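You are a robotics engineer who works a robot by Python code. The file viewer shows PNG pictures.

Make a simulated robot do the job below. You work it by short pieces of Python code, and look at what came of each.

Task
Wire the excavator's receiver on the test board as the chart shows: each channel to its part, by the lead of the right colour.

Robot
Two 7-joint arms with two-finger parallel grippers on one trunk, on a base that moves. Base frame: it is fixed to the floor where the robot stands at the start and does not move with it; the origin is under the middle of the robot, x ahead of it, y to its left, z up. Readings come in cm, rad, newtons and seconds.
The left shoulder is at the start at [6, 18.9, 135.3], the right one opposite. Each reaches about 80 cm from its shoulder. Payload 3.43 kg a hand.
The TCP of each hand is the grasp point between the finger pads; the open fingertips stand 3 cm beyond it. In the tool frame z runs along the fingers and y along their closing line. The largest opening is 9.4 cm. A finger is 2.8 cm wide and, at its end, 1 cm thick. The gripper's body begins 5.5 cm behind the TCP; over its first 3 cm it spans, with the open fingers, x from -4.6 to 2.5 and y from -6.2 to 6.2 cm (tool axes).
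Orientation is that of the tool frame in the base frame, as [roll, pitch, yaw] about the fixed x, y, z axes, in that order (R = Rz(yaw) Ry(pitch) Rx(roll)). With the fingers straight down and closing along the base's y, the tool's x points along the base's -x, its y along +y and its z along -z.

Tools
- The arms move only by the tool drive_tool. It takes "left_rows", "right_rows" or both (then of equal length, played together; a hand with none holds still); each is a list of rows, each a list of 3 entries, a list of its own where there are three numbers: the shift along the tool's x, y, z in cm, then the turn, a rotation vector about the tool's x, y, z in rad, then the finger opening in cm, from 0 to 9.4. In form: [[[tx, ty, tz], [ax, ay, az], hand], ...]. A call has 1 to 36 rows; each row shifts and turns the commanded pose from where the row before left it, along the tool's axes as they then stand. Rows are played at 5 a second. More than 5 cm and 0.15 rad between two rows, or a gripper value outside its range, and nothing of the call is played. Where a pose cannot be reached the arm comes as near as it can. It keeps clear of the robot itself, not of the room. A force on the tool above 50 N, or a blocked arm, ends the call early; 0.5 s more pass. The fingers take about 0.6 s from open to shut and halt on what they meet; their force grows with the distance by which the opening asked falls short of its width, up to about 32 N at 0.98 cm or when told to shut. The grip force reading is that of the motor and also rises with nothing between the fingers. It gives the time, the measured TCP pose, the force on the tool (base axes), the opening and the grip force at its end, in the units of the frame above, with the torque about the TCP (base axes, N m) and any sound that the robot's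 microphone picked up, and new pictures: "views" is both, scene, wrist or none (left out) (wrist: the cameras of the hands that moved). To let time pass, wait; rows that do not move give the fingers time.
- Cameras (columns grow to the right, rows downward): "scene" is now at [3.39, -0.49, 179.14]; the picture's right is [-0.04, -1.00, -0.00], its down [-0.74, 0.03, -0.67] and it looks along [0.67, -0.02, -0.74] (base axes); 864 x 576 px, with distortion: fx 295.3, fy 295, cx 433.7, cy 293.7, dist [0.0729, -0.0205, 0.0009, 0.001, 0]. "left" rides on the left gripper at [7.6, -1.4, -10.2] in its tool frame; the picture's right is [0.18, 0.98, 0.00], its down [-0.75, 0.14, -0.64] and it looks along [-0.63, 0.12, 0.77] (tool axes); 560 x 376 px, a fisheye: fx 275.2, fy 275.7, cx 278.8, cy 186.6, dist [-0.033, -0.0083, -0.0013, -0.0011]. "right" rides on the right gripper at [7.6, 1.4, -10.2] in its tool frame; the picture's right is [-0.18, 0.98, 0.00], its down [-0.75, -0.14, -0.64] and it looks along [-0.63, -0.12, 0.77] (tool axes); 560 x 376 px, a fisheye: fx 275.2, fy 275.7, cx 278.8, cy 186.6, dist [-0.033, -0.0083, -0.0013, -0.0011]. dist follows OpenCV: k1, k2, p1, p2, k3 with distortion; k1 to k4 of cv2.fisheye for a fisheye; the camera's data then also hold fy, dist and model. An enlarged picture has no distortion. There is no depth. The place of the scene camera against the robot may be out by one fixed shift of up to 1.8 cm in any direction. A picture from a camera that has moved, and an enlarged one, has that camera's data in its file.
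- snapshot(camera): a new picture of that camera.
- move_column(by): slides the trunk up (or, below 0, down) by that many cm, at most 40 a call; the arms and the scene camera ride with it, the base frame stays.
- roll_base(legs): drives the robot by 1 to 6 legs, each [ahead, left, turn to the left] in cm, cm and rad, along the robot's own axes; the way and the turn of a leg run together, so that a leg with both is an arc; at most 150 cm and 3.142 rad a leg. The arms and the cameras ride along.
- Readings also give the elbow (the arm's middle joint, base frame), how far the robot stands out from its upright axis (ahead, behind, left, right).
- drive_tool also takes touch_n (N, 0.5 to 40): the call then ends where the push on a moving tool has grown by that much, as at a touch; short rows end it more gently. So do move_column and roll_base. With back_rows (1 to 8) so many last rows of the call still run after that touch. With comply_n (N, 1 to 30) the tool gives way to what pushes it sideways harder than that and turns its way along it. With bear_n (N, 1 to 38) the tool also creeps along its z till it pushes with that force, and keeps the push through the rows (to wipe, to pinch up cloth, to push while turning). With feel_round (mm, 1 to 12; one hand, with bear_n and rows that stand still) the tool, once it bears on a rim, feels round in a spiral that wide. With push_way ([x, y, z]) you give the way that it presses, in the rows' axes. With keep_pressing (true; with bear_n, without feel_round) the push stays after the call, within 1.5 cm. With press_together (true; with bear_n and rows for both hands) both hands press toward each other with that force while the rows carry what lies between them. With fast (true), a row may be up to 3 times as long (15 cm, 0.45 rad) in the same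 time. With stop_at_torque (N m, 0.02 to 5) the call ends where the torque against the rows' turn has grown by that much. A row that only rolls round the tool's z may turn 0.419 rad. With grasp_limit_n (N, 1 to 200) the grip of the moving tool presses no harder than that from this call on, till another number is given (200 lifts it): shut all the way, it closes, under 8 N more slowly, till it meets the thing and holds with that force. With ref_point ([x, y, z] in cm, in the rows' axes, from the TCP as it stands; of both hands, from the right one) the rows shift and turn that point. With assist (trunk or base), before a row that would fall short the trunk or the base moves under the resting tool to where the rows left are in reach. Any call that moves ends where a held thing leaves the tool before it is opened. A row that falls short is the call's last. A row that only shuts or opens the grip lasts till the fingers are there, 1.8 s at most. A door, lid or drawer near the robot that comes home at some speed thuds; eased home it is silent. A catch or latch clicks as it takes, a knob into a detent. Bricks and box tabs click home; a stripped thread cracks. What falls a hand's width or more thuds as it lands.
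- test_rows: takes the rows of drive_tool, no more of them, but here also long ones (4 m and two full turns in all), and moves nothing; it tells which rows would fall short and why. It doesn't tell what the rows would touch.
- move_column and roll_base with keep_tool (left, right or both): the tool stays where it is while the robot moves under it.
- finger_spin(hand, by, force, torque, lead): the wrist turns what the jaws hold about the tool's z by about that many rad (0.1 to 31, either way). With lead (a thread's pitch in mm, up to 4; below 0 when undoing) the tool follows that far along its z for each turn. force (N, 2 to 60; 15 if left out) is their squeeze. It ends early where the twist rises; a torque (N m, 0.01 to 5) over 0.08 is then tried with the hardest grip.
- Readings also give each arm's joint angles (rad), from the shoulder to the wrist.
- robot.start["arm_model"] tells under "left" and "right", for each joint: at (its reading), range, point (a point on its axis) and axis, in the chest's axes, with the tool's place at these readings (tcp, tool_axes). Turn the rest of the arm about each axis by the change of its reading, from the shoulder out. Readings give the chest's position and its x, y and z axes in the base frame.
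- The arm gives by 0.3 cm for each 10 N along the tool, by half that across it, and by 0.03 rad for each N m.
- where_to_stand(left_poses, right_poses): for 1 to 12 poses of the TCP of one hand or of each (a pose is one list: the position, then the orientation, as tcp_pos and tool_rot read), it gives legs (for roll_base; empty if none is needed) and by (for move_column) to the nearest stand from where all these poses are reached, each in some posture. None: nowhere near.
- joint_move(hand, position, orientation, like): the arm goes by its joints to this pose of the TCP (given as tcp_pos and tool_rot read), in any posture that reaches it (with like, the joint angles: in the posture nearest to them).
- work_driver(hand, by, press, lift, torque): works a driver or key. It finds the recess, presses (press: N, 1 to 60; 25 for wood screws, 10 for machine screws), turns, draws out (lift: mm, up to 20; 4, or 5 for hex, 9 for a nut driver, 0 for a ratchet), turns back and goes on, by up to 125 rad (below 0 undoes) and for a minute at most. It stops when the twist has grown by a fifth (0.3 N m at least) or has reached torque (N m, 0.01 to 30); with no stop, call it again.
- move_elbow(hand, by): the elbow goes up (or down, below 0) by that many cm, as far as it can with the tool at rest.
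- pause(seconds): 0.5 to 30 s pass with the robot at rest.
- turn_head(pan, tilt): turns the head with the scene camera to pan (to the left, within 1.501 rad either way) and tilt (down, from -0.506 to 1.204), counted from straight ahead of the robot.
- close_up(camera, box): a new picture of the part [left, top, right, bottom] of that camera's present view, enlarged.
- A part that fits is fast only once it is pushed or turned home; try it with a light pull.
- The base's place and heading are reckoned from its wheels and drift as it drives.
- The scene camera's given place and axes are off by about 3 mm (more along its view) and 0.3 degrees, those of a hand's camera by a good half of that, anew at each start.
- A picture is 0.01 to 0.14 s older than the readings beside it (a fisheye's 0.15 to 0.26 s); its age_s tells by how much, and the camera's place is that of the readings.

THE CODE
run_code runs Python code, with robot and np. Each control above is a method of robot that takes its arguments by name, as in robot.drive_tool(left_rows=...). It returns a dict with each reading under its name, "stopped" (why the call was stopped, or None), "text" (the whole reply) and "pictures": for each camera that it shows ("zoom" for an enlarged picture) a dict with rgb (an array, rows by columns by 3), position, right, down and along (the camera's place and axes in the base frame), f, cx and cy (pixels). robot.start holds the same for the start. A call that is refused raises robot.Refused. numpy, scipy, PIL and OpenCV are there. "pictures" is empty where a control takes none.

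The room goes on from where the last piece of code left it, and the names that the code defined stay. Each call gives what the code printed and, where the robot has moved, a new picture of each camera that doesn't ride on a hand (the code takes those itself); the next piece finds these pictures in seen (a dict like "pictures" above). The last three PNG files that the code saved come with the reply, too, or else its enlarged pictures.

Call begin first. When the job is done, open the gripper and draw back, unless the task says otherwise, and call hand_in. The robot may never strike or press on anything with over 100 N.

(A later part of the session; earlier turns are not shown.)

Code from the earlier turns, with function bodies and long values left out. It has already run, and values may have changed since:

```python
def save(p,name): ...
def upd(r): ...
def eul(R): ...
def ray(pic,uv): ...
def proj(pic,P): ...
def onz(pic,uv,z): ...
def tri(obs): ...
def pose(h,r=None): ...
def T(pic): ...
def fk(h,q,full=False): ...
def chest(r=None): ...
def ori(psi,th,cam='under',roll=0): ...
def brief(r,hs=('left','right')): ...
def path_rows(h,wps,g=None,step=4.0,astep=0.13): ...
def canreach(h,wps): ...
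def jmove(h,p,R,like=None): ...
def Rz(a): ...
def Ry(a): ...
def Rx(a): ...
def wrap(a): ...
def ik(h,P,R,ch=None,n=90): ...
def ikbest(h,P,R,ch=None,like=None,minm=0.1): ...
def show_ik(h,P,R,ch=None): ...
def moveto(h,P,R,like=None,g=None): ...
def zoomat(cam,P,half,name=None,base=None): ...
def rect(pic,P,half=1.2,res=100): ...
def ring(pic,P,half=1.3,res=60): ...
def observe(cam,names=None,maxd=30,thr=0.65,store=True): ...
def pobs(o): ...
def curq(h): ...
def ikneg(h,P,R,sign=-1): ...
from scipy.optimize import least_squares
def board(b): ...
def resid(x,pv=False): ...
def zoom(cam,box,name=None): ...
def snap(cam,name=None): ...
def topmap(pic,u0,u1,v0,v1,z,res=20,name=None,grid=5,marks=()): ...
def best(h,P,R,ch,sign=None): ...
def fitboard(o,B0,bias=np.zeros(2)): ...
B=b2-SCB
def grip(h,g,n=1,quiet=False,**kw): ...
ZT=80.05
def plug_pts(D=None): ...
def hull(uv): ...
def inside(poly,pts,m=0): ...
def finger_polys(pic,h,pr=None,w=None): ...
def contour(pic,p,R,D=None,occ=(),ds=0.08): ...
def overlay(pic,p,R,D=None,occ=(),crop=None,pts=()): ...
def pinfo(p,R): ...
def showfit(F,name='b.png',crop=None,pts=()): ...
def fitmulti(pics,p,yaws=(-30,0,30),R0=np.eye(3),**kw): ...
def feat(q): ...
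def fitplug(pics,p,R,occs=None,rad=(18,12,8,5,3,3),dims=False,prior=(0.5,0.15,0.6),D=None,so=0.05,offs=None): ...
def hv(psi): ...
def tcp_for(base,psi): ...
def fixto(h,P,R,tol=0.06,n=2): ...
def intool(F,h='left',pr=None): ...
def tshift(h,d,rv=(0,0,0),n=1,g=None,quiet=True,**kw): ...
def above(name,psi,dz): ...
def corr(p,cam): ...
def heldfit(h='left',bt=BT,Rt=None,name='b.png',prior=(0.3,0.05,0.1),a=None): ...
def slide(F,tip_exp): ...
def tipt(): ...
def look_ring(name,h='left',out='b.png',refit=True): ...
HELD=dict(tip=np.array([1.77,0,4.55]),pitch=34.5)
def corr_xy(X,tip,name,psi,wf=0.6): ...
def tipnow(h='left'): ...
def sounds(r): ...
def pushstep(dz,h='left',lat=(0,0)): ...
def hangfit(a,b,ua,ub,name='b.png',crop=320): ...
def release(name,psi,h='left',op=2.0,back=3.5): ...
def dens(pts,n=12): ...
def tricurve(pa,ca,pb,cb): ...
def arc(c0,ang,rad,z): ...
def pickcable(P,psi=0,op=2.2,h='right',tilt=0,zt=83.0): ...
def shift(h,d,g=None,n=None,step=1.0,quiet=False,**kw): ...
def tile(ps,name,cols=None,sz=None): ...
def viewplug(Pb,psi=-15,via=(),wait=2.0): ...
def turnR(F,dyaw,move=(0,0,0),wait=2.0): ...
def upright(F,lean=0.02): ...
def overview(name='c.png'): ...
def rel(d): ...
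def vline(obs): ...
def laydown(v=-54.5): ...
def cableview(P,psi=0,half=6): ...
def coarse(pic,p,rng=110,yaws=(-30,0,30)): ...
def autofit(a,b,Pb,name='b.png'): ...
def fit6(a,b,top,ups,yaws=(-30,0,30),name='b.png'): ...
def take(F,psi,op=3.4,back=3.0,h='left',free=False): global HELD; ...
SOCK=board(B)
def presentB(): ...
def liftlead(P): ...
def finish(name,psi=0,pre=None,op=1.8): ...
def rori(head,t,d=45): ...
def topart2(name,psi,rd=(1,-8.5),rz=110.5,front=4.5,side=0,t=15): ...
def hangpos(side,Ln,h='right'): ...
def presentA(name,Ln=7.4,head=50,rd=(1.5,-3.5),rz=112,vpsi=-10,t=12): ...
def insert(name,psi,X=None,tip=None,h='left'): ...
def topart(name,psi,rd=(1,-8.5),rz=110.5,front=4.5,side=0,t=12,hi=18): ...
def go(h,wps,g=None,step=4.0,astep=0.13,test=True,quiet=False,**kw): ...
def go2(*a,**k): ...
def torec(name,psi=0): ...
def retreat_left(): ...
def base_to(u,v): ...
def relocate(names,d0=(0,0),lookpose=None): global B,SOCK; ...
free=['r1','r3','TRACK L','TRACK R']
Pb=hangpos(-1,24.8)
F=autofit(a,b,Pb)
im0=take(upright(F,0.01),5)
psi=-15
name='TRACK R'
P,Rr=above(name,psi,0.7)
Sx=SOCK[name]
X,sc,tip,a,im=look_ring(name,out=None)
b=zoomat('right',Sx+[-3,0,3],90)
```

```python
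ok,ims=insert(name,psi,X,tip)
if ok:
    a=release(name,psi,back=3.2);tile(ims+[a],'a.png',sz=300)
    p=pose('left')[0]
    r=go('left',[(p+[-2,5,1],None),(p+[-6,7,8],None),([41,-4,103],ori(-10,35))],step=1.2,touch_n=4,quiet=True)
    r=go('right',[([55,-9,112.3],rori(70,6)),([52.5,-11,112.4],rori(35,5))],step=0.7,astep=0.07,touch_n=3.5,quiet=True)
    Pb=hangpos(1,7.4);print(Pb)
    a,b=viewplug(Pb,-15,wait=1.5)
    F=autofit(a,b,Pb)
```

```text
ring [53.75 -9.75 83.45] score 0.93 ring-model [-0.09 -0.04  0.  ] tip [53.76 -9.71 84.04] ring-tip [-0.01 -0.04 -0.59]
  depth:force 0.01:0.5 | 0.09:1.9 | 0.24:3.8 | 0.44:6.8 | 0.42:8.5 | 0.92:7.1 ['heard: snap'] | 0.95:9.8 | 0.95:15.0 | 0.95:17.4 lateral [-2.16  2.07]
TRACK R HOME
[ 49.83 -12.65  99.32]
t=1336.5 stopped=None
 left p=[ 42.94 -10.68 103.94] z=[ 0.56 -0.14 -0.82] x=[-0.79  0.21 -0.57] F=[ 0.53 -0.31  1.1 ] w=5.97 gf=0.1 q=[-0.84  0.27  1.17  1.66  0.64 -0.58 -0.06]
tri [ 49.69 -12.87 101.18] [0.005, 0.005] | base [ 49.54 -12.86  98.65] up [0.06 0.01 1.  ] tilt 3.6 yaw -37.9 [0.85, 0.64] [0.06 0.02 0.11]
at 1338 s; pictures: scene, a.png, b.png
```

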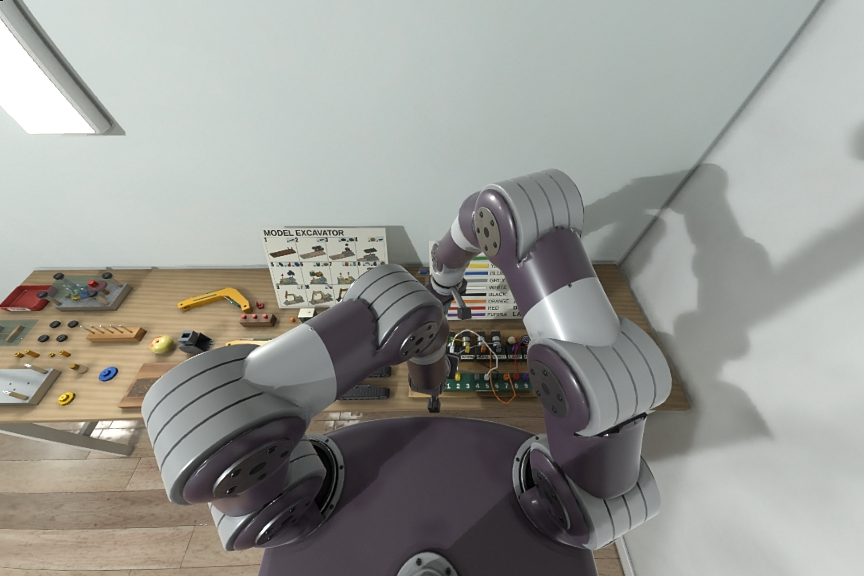

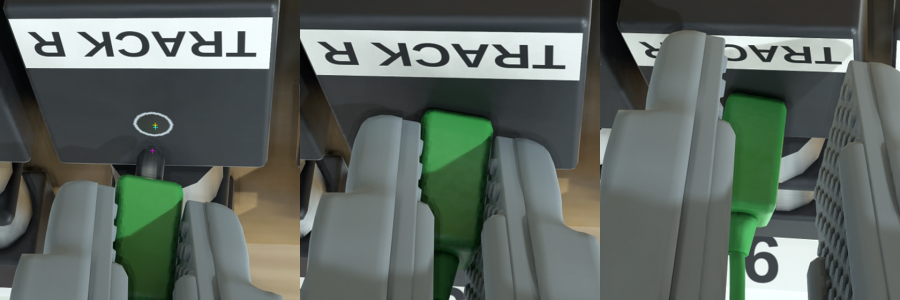

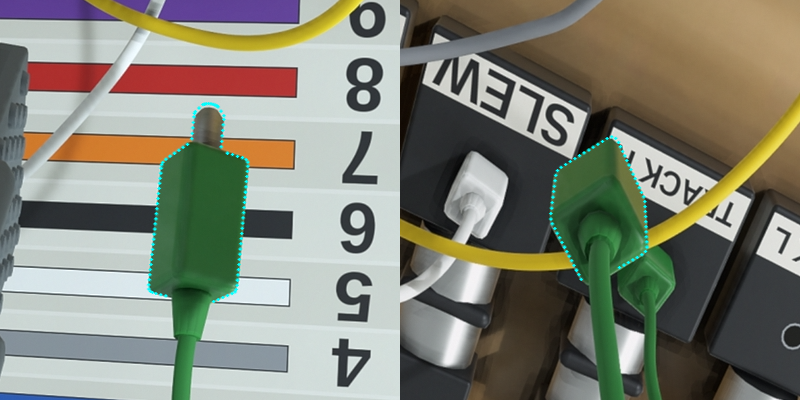

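```python
F=turnR(F,-52,move=(0.5,0.5,-0.3))
```

```text
base [ 50.01 -12.26  98.34] up [ 0.07 -0.04  1.  ] tilt 4.7 yaw 6.6 [0.81, 0.76] [ 0.04 -0.01  0.08]
at 1344 s; pictures: scene, b.png
```

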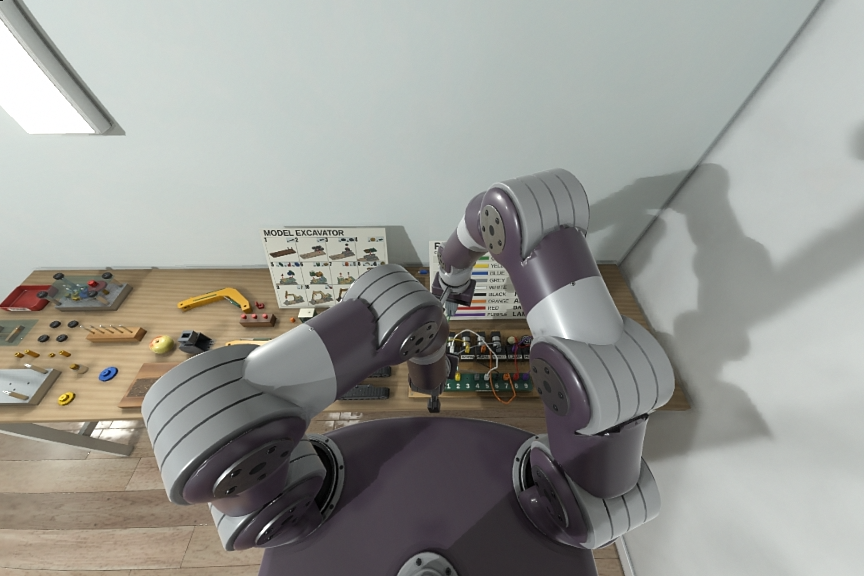

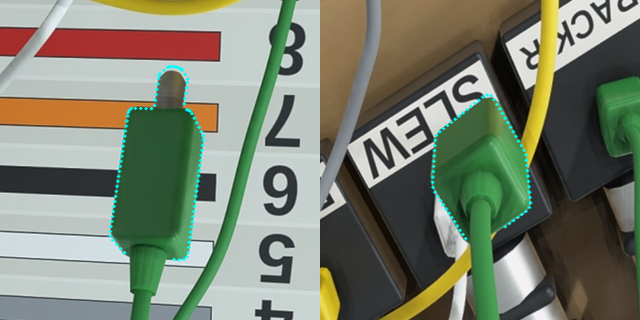

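```python
def torec(name,psi=0,d=(-1.5,0,-0.8)):
    pl,Rl=pose('left');pr,Rr0=pose('right');d=np.array(d)
    go2((pl+d,None),(pr+d,None),quiet=True,touch_n=4)
    grip('right',2.5,n=2,quiet=True)
    p=pose('right')[0]
    go('right',[(p+[1.5,-1,4],None),(rel([47,-22,118]),ori(0,0))],step=2,quiet=True,touch_n=4)
    P,Rr=above(name,psi,0.7)
    go('left',[(P+[-2.5,0,13],Rr),(P+[-3.5,0,6],Rr),(P+[-3,0,0.2],Rr),(P,Rr)],step=1.0,touch_n=4,quiet=True)
    upd(robot.pause(seconds=0.6))
    X,sc,tip,a,im=look_ring(name,out=None)
    return X,sc,tip,im
def retreat_left():
    p,R=pose('left');c=chest()[0]
    go('left',[([max(p[0]-0.5,c[0]+30.5),p[1]+1,94],ori(-10,35)),([c[0]+32,max(p[1]+12,c[1]+12),103],ori(-25,35))],step=1.5,touch_n=4,quiet=True)
    go('left',[(rel([35,34,110]),ori(-30,35))],g=7,step=3,quiet=True)
im0=take(F,4,free=True)
finish('r1',0,im0)
```

```text
pre-grasp mono [ 1.11 -0.16  3.54] stereo [ 1.02 -0.07  3.56] [0.77]
width 1.18 gf 31.7
in tool base [ 1.01 -0.03  3.64] tip [ 1.51 -0.03  4.51] pitch 30.0 side 0.0 [0.94]
{'tip': array([ 1.54, -0.04,  4.41]), 'pitch': np.float64(35.05489305780961)}
NOT MOVED: left hand would fall short: row 12, 13, 15 (row 12: the arm would meet the robot's body; short by 0.9 cm and 0.0 rad; another posture of the arm reaches the last pose; with assist the robot looks for a place from which the rows are in reach)
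Traceback (most recent call last):
  File "code113", line 18, in <module>
    finish('r1',0,im0)
    ~~~~~~^^^^^^^^^^^^
  File "code89", line 3, in finish
    X,sc,tip,im=torec(name,psi)
                ~~~~~^^^^^^^^^^
  File "code113", line 9, in torec
    go('left',[(P+[-2.5,0,13],Rr),(P+[-3.5,0,6],Rr),(P+[-3,0,0.2],Rr),(P,Rr)],step=1.0,touch_n=4,quiet=True)
    ~~^^^^^^^^^^^^^^^^^^^^^^^^^^^^^^^^^^^^^^^^^^^^^^^^^^^^^^^^^^^^^^^^^^^^^^^^^^^^^^^^^^^^^^^^^^^^^^^^^^^^^^
  File "code103", line 8, in go
    print('NOT MOVED:',t); raise RuntimeError('reach')
                           ^^^^^^^^^^^^^^^^^^^^^^^^^^^
RuntimeError: reach
at 1361 s; pictures: scene, b.png
```

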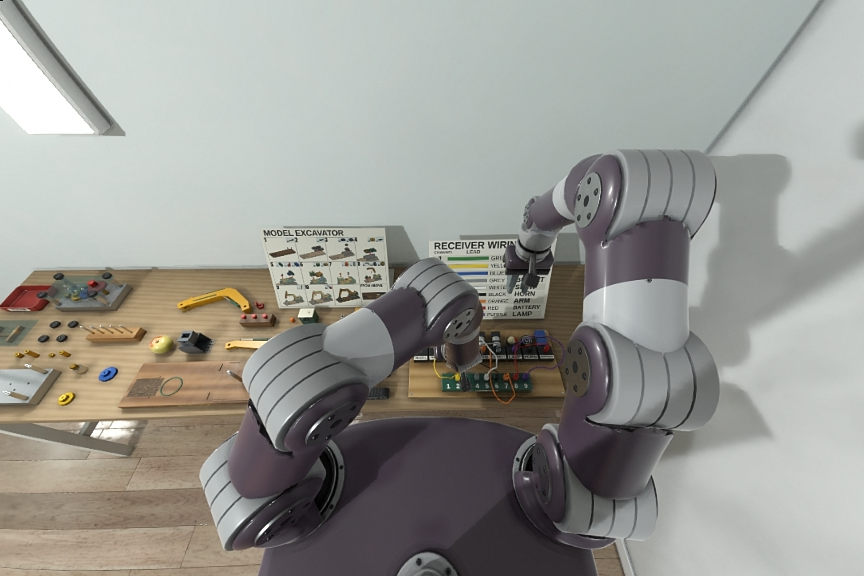

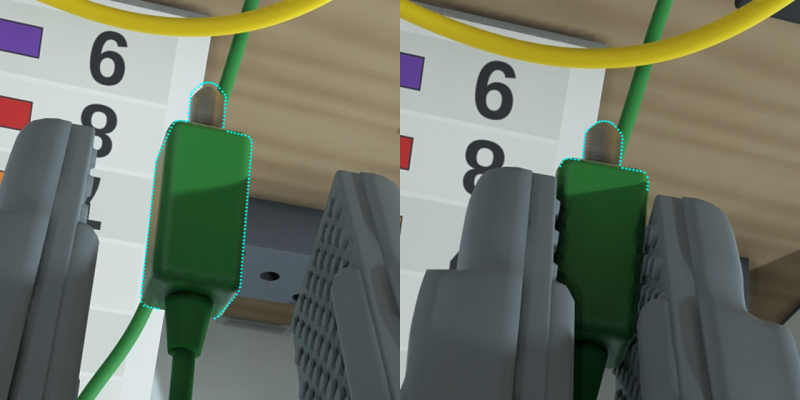

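```python
HELD['pitch']=33.5
r=upd(robot.roll_base(legs=[[-3.5,0,0]],touch_n=4));print(r['stopped'],chest()[0])
name='r1';psi=-3
P,Rr=above(name,psi,0.7)
go('left',[(P+[-2.5,0,13],Rr),(P+[-3.5,0,6],Rr),(P+[-3,0,0.2],Rr),(P,Rr)],step=1.0,touch_n=4,quiet=True)
upd(robot.pause(seconds=0.6))
X,sc,tip,a,im=look_ring(name,out='b.png')
if sc>0.8:
    ok,ims=insert(name,psi,X,tip)
    if ok:
        a=release(name,psi,op=1.9,back=4);retreat_left()
        tile([im]+ims+[a],'b.png',sz=300);overview()
```

```text
None [  5.2   -7.79 133.66]
in tool base [ 1.07 -0.04  3.61] tip [ 1.64 -0.05  4.43] pitch 34.7 side 0.6 [0.63]
ring [ 44.56 -13.4   83.45] score 0.90 ring-model [ 0.09 -0.03  0.  ] tip [ 44.66 -13.52  84.23] ring-tip [-0.1   0.12 -0.78]
ring [ 44.53 -13.29  83.45] score 0.73 ring-model [0.06 0.09 0.  ] tip [ 44.49 -13.15  83.9 ] ring-tip [ 0.04 -0.13 -0.45]
  depth:force 0.01:3.2 | 0.05:8.9 | 0.32:7.3 | 0.36:9.7 | 0.60:9.8 | 0.77:12.3 | 0.80:19.1 lateral [-1.1   1.99]
r1 NOT HOME
at 1383 s; pictures: scene, b.png
```

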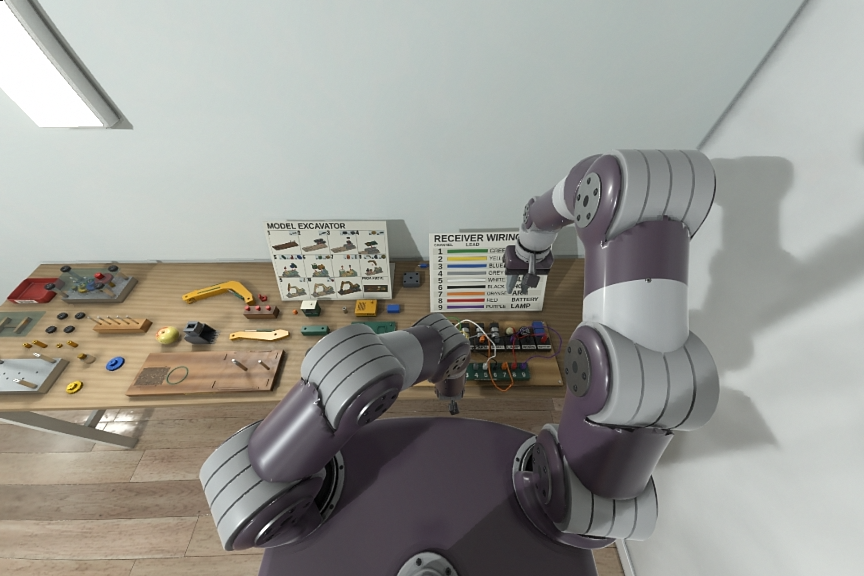

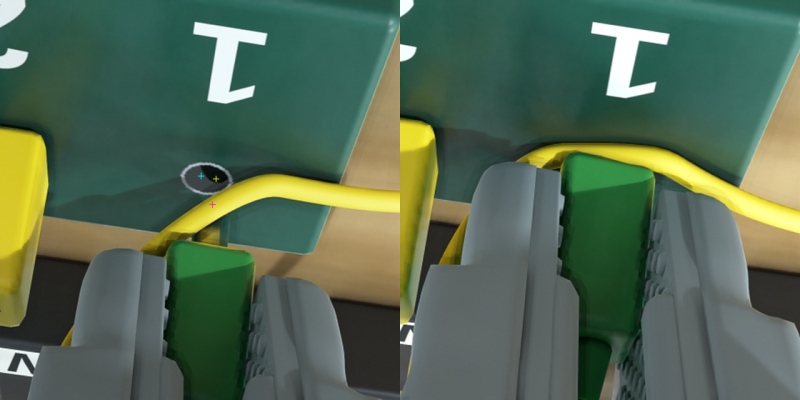

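```python
r=shift('left',[0,0,1.6],step=0.2)
a1=zoomat('left',SOCK['r1']+[0,0,1],70)
r=shift('left',[0,0,7],step=0.8,touch_n=4)
r=upd(robot.pause(seconds=1))
a2=zoomat('left',SOCK['r1']+[0,0,5],110)
r=go('right',[([52,-27,110],ori(125,0))],g=9.4,step=2,quiet=True)
b=zoomat('right',SOCK['r1']+[0,2,5],80)
tile([a1,a2,b],'b.png',sz=480)
```

```text
t=1384.4 stopped=None
 left p=[ 43.09 -13.32  89.03] z=[ 0.55 -0.03 -0.83] x=[-0.83  0.04 -0.55] F=[ 0.34 -0.24 -0.2 ] w=1.18 gf=31.9 q=[-0.86  0.99  0.98  1.13  0.85 -0.56 -0.04]
t=1387.6 stopped=None
 left p=[ 43.24 -13.13  95.75] z=[ 0.55 -0.03 -0.83] x=[-0.83  0.04 -0.55] F=[ 0.91 -0.13  0.3 ] w=1.18 gf=32.2 q=[-0.85  0.73  0.99  1.35  0.89 -0.54 -0.09]
at 1393 s; pictures: scene, b.png
```

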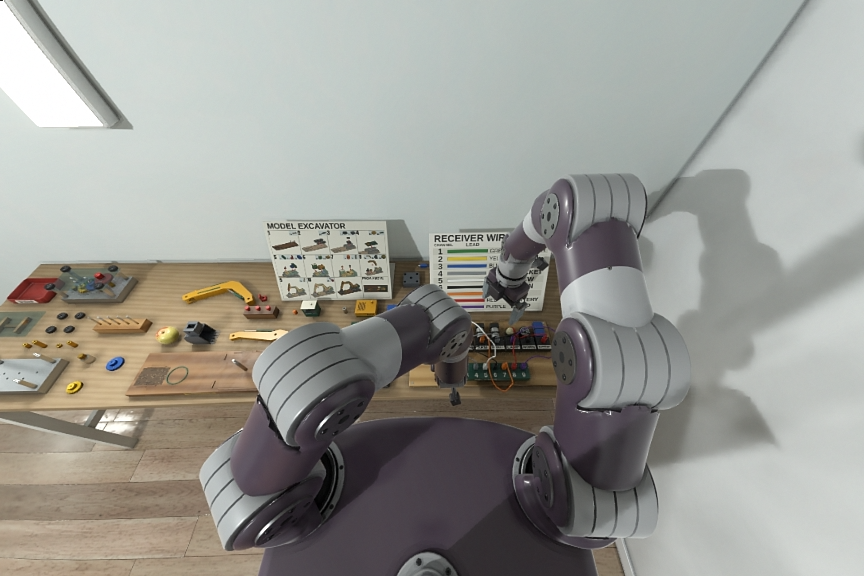

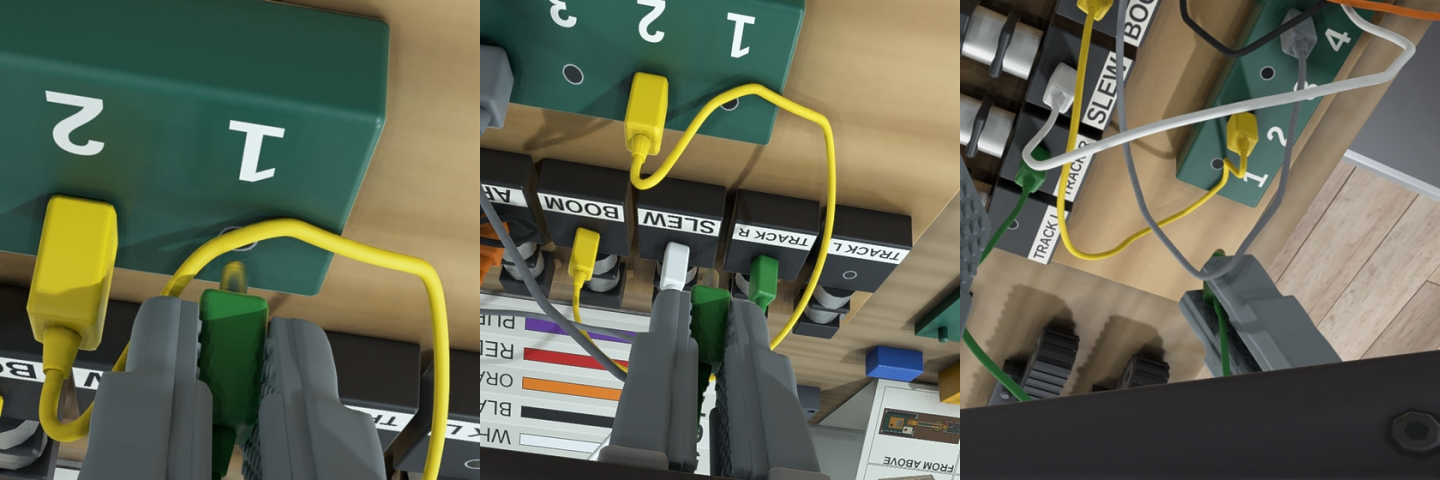

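```python
k=560/480
print(tri([(a2,((757-480)*k,87*k)),(b,((1228-960)*k,172*k))]))
P0,Rr=above('r1',0,0.0)
r=go('left',[(P0+[-4.3,0.3,7.5],Rr),(P0+[-4.3,0.3,0.25],Rr)],step=1.0,touch_n=4,quiet=True)
a1=zoomat('left',SOCK['r1']+[-1,0,1],70)
r=go('left',[(P0+[4.2,0.3,0.25],Rr)],step=0.4,touch_n=4)
a2=zoomat('left',SOCK['r1']+[3,0,1],70)
r=go('left',[(P0+[0,0,0.7],Rr)],step=0.5,touch_n=4,quiet=True)
upd(robot.pause(seconds=1.5))
X,sc,tip,a,im=look_ring('r1',out=None)
b=zoomat('right',SOCK['r1']+[2,0,2],60)
tile([a1,a2,im,b],'b.png',sz=400)
```

```text
(array([ 43.68, -12.66,  83.22]), [0.352, 0.352])
t=1402.6 stopped=None
 left p=[ 47.53 -12.88  88.21] z=[ 0.55 -0.   -0.83] x=[-0.83  0.   -0.55] F=[0.89 0.09 0.  ] w=1.18 gf=32.1 q=[-0.76  1.1   0.85  1.08  0.91 -0.51 -0.17]
in tool base [ 1.05 -0.02  3.61] tip [ 1.57 -0.02  4.47] pitch 31.1 side -0.1 [0.78]
ring [ 44.43 -13.42  83.45] score 0.91 ring-model [-0.04 -0.05  0.  ] tip [ 44.49 -13.46  84.26] ring-tip [-0.05  0.03 -0.82]
at 1407 s; pictures: scene, b.png
```

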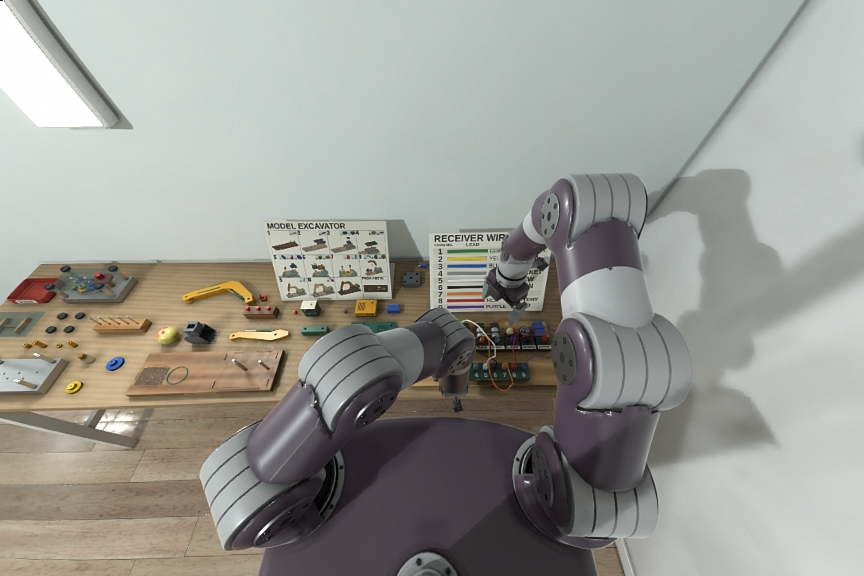

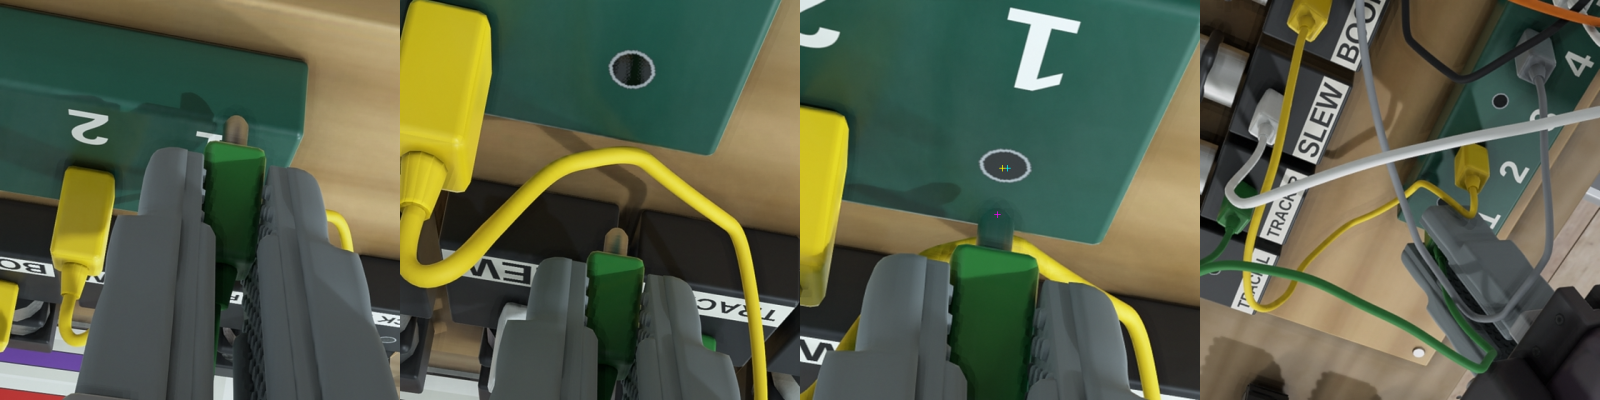

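```python
psi=0
ok,ims=insert('r1',psi,X,tip)
if ok:
    a=release('r1',psi,op=1.9,back=5)
    b=zoomat('right',SOCK['r1']+[0,0,2],70)
    tile(ims+[a,b],'b.png',sz=360)
```

```text
ring [ 44.29 -13.42  83.45] score 0.86 ring-model [-0.18 -0.04  0.  ] tip [ 44.42 -13.38  83.91] ring-tip [-0.13 -0.04 -0.47]
  depth:force -0.09:0.9 | 0.08:2.7 | 0.14:4.8 | 0.40:7.7 | 0.55:7.5 | 0.73:7.5 ['heard: snap'] | 0.82:10.0 | 0.82:17.1 lateral [-0.88  2.61]
r1 HOME
at 1423 s; pictures: scene, b.png
```

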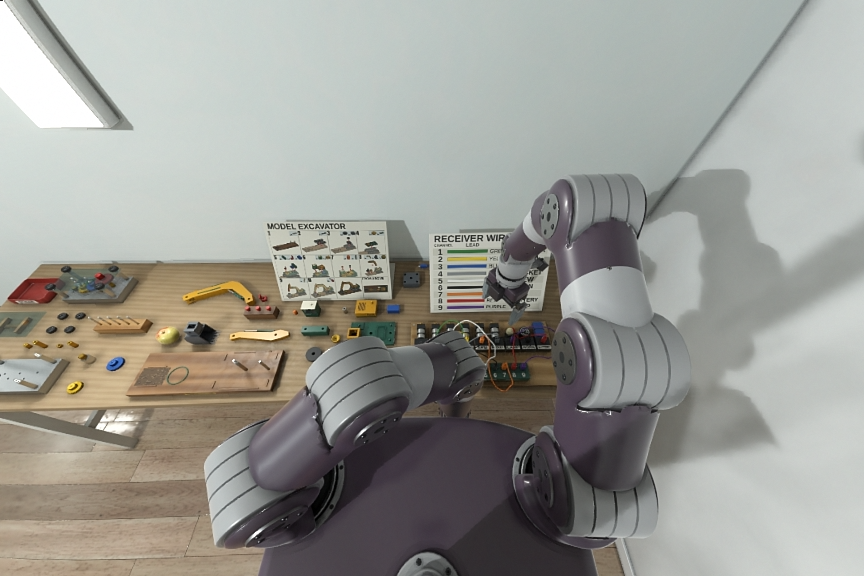

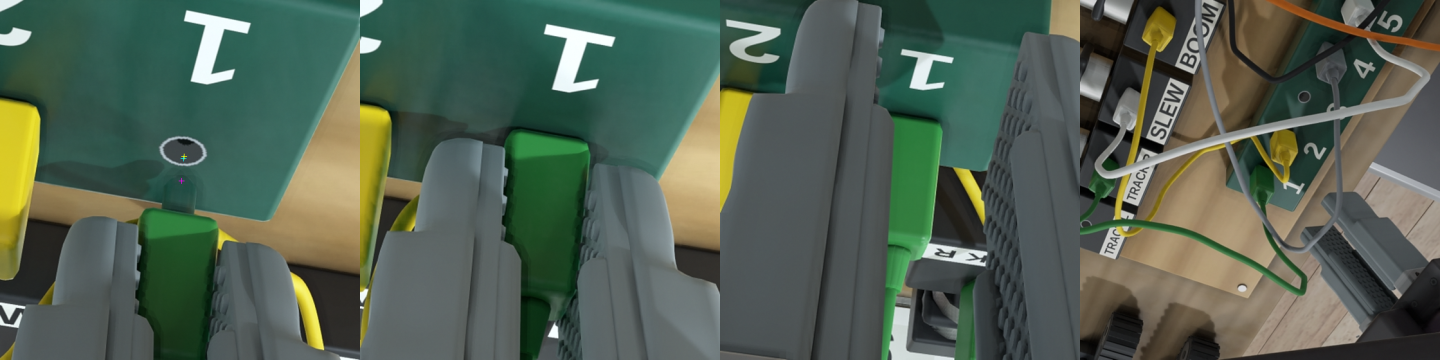

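```python
p=pose('left')[0];c=chest()[0]
r=go('left',[(p+[-1,4,2],ori(-10,35)),([39,2,96],ori(-20,35)),([40,10,104],ori(-25,35))],step=1.2,touch_n=4,quiet=True)
r=go('left',[(rel([35,34,112]),ori(-20,35))],g=7,step=3,quiet=True)
r=go('right',[([50,-35,116],ori(60,0)),(rel([30,-42,116]),ori(0,0))],g=2.4,step=3,quiet=True)
z=overview('a.png')
```

```text
at 1442 s; pictures: scene, a.png
```

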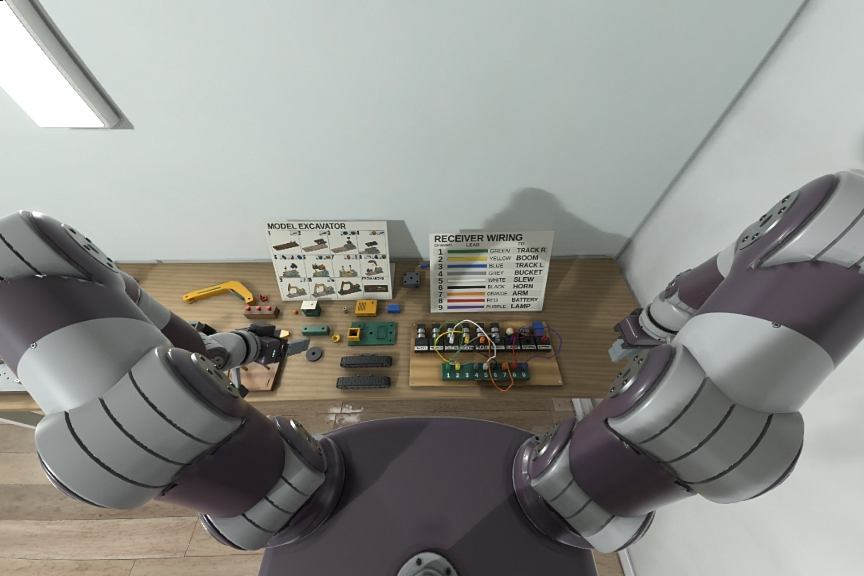

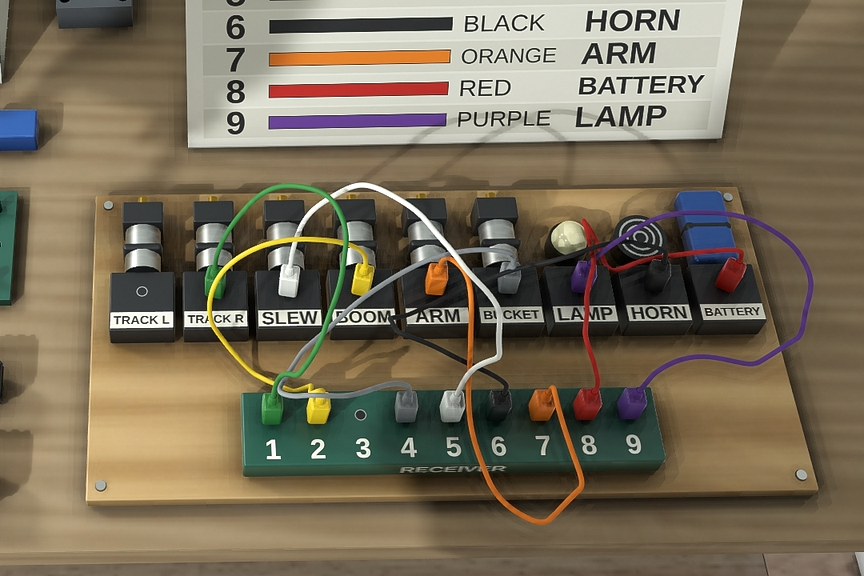

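```python
r=go('right',[(rel([36,-19,116]),ori(0,0))],step=3,quiet=True)
r=go('left',[(rel([36,26,114]),ori(-10,35))],step=3,quiet=True)
base_to(8,18.5);base_to(29.3,18.5)
r=go('right',[([82,-1,118],ori(0,10))],step=3,quiet=True)
r=go('right',[([85.5,-1.5,116],Ry(-np.radians(13))@ori(90,0))],step=3,quiet=True)
h2=snap('right');s=snap('scene');c=proj(s,[88,-2,80])[0]
zp=zoom('scene',[c[0]-60,c[1]-70,c[0]+60,c[1]+30])
im=topmap(h2,78,98,-12,12,ZT+0.6,20,None,grid=2)
tile([zp,h2,im],'b.png',sz=400)
```

```text
base [  8.01  18.72 133.84] yaw -0.010
base [ 29.34  18.54 133.78] yaw -0.008
at 1455 s; pictures: scene, b.png
```

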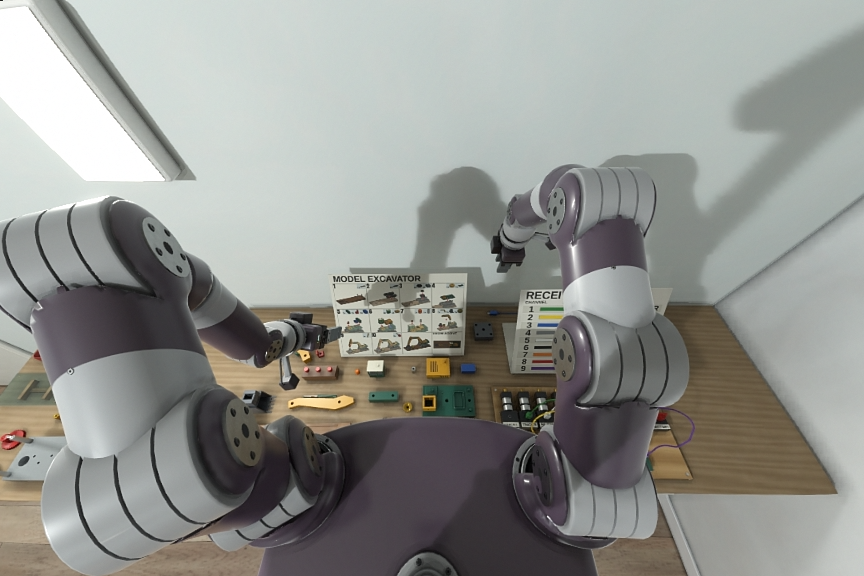

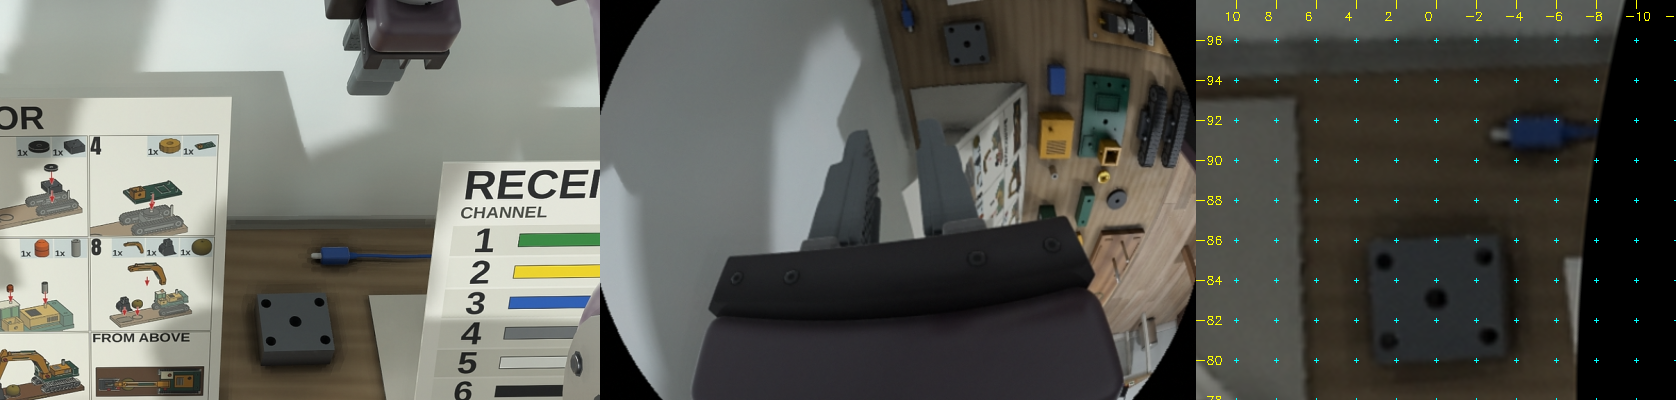

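```python
Rp=Ry(-np.radians(13))@Rx(-np.radians(7))@ori(90,0);print(Rp[:,2])
r=go('right',[([88.5,-1.5,108],Rp)],g=2.0,step=1.5,touch_n=4,quiet=True)
r=upd(robot.move_column(by=125-chest()[0][2],touch_n=4));print(r['stopped'])
tipc=np.array([91.4,-4.5,80.7]);Pp=tipc-3*Rp[:,2]
r=go('right',[([89.8,-2,92],Rp),(Pp+[-0.3,0.3,3.5],Rp)],step=1.2,touch_n=4)
z1_=zoomat('right',[91.4,-4.9,ZT+0.6],70)
im=topmap(z1_,86,96,-10,0,ZT+1.2,40,None,grid=1)
s=snap('scene');c=proj(s,[84,-5,100])[0];zp=zoom('scene',[c[0]-60,c[1]-50,c[0]+60,c[1]+50])
tile([z1_,im,zp],'b.png',sz=420)
```

```text
[ 0.22 -0.12 -0.97]
None
t=1470.2 stopped=None
 right p=[90.55 -3.8  87.32] z=[ 0.23 -0.12 -0.97] x=[-0.03 -0.99  0.12] F=[ 0.84  0.53 -0.1 ] w=1.99 gf=0.0 q=[ 0.01  1.3   0.27  0.89 -0.27  0.46 -1.35]
at 1470 s; pictures: scene, b.png
```

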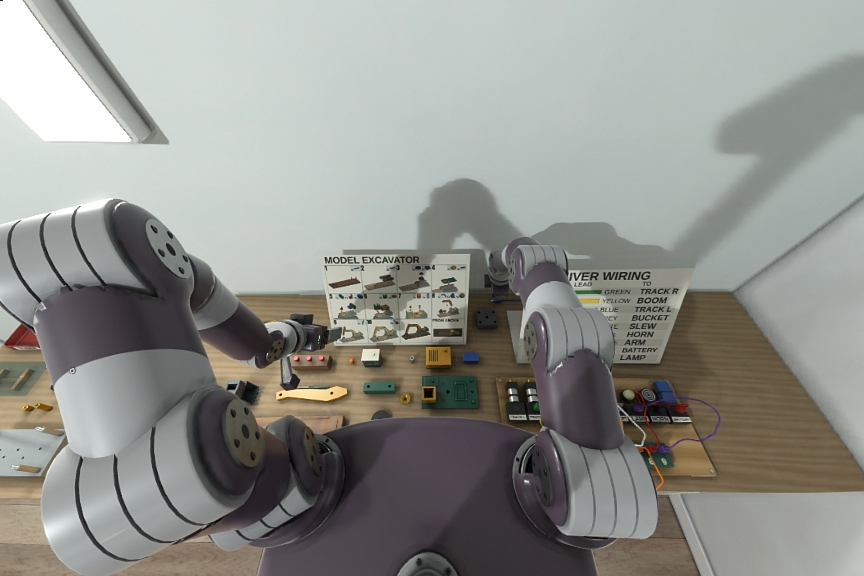

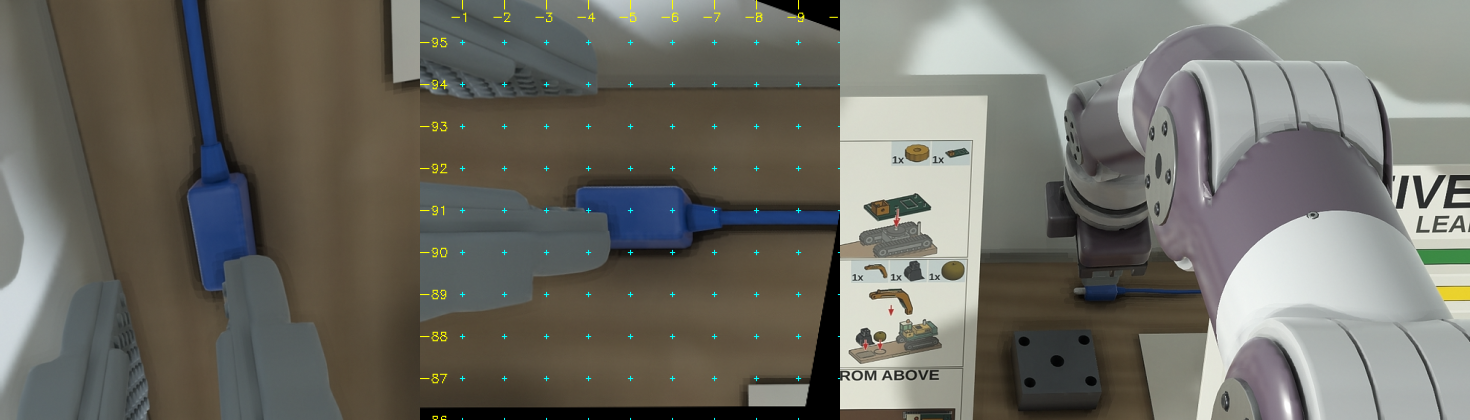

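```python
tipc=np.array([90.95,-4.6,80.7]);Pp=tipc-3*Rp[:,2]
r=go('right',[(Pp+[-0.1,0.1,1.5],Rp)],step=0.6,touch_n=4,quiet=True)
try: r=go('right',[(Pp,Rp)],step=0.25,touch_n=3,test=False)
except RuntimeError: pass
assert pose('right')[0][2]<Pp[2]+0.35
r=grip('right',0,n=2)
z1_=zoomat('right',[91,-4.9,ZT+0.6],70)
save(z1_,'b.png')
assert 1.05<r['right_gripper_width']<1.45
r=go('right',[(Pp+[-0.4,0.6,3],None),([89.3,-1.5,92],None),([88,-0.5,104],None)],step=1.2,touch_n=4)
tile([z1_,snap('right')],'b.png',sz=376)
```

```text
t=1473.2 stopped=None
 right p=[90.37 -4.24 83.6 ] z=[ 0.22 -0.12 -0.97] x=[-0.03 -0.99  0.12] F=[1.08 0.02 0.  ] w=1.99 gf=0.1 q=[ 0.02  1.43  0.24  0.79 -0.27  0.46 -1.35]
t=1474.4 stopped=None
 right p=[90.33 -4.09 83.8 ] z=[ 0.22 -0.12 -0.97] x=[-0.03 -0.99  0.12] F=[-0.88  0.23  2.6 ] w=1.20 gf=32.2 q=[ 0.02  1.43  0.24  0.79 -0.26  0.47 -1.35]
t=1483.2 stopped=None
 right p=[ 88.05  -0.48 103.76] z=[ 0.22 -0.12 -0.97] x=[-0.03 -0.99  0.12] F=[-0.63  0.88 -0.3 ] w=1.20 gf=32.2 q=[-0.06  0.79  0.32  1.24 -0.24  0.58 -1.31]
at 1483 s; pictures: scene, b.png
```

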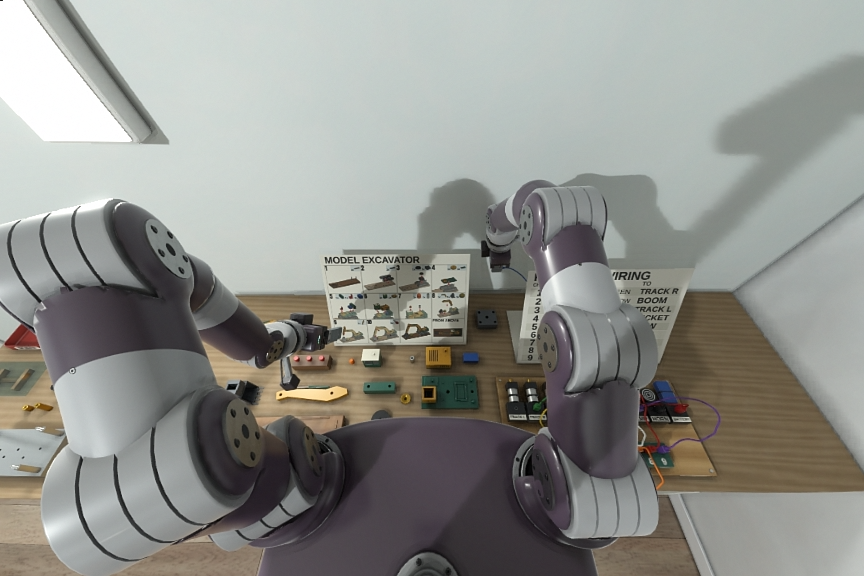

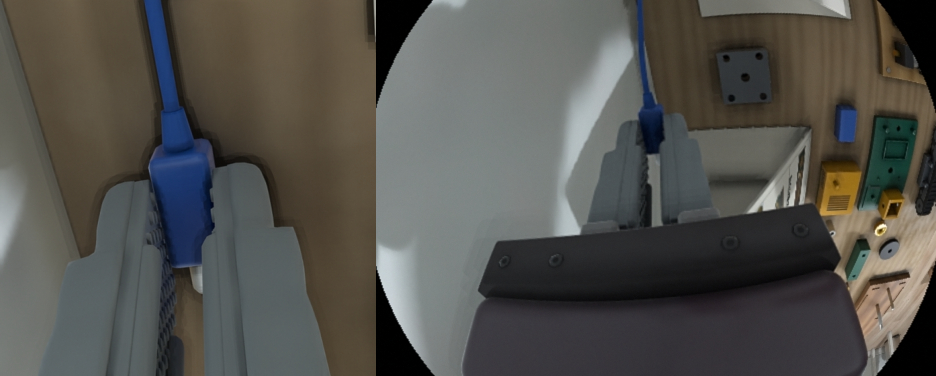

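```python
r=upd(robot.move_column(by=140-chest()[0][2],touch_n=4));print(r['stopped'])
r=go('right',[([87,1.5,126],Ry(-np.radians(15))@ori(90,0)),([85,1.5,134],Ry(-np.radians(25))@ori(90,0))],step=1.0,touch_n=4)
r=upd(robot.pause(seconds=2))
s=snap('scene');c=proj(s,[86,-2,95])[0]
zp=zoom('scene',[c[0]-75,c[1]-65,c[0]+75,c[1]+65]);tile([zp],'b.png',sz=450)
```

```text
None
t=1500.2 stopped=None
 right p=[ 84.82   1.65 134.08] z=[ 0.42  0.   -0.91] x=[ 0. -1.  0.] F=[ 0.34 -0.24 -0.4 ] w=1.20 gf=31.9 q=[-0.06  0.35  0.24  1.6  -0.04  0.51 -1.5 ]
at 1502 s; pictures: scene, b.png
```

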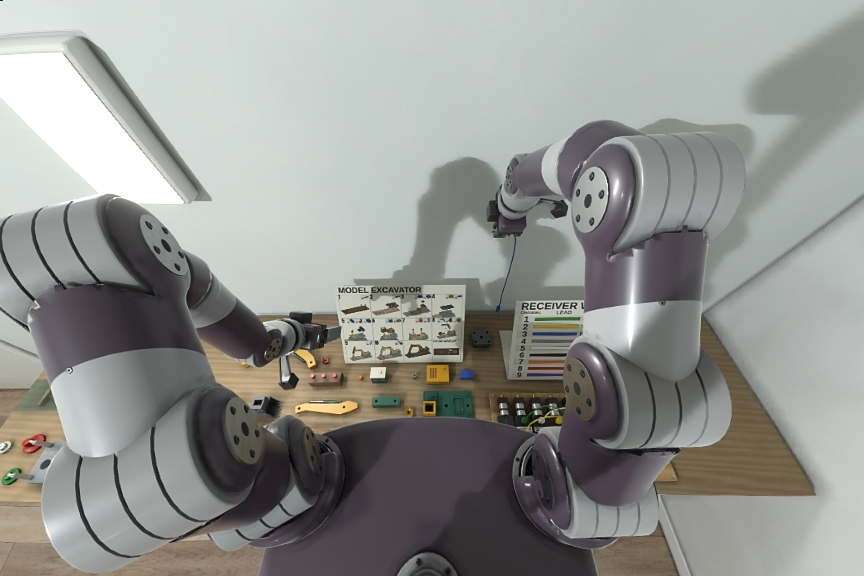

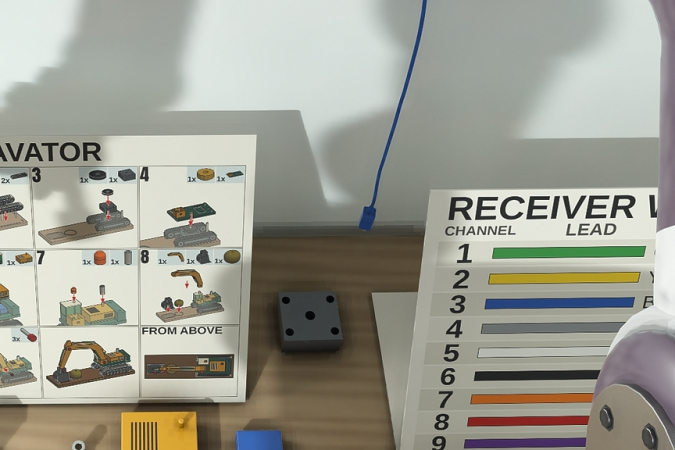

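```python
base_to(9,18.5)
p,R=pose('right')
r=go('right',[(p+[-4,0,9],Ry(-np.radians(45))@ori(90,0))],step=1.0,quiet=True)
r=upd(robot.pause(seconds=2))
base_to(9,-37)
r=upd(robot.pause(seconds=2))
laydown(-59.5)
h3=snap('right')
s=snap('scene');c=proj(s,[60,-60,80])[0];zp=zoom('scene',[c[0]-90,c[1]-80,c[0]+90,c[1]+80])
im=topmap(h3,38,62,-72,-50,ZT+0.3,20,None,grid=2)
tile([zp,im],'b.png',sz=480)
```

```text
base [  9.33  18.56 139.45] yaw -0.007
base [  8.96 -36.78 139.53] yaw -0.006
   ['stopped in row 7 (right hand): the force on the tool changed by as muc']
set down at [ 41.96 -59.47  83.98]
at 1540 s; pictures: scene, b.png
```

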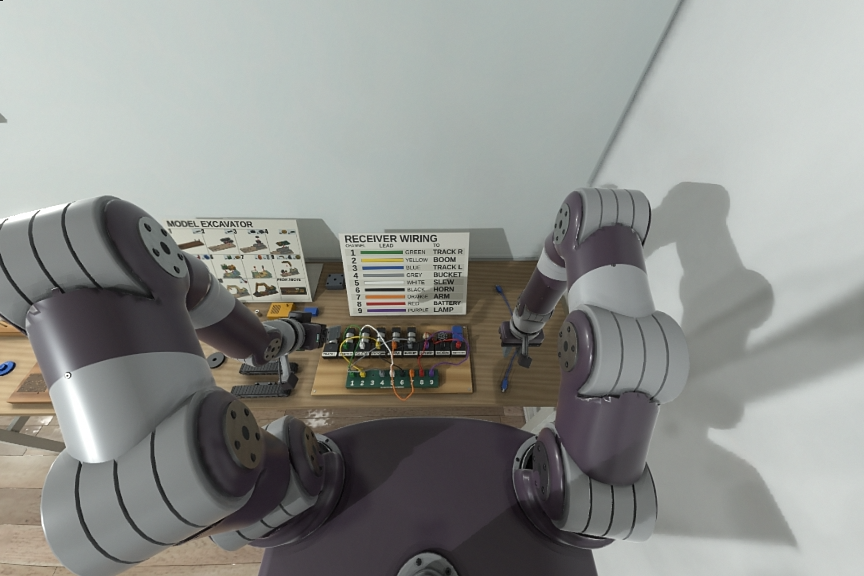

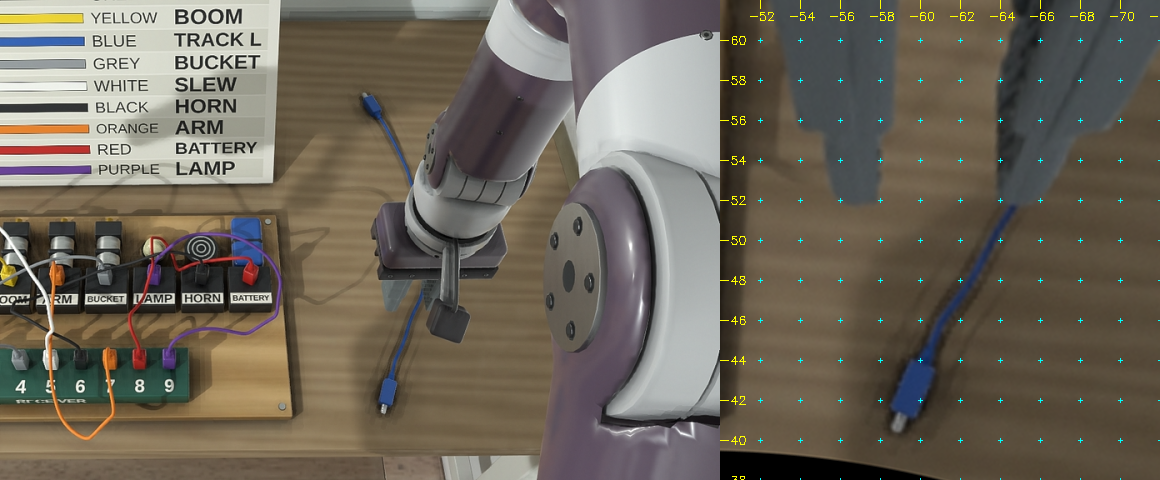

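```python
z=cableview([53.7,-65.3],-15)
```

```text
at 1541 s; pictures: scene, b.png
```

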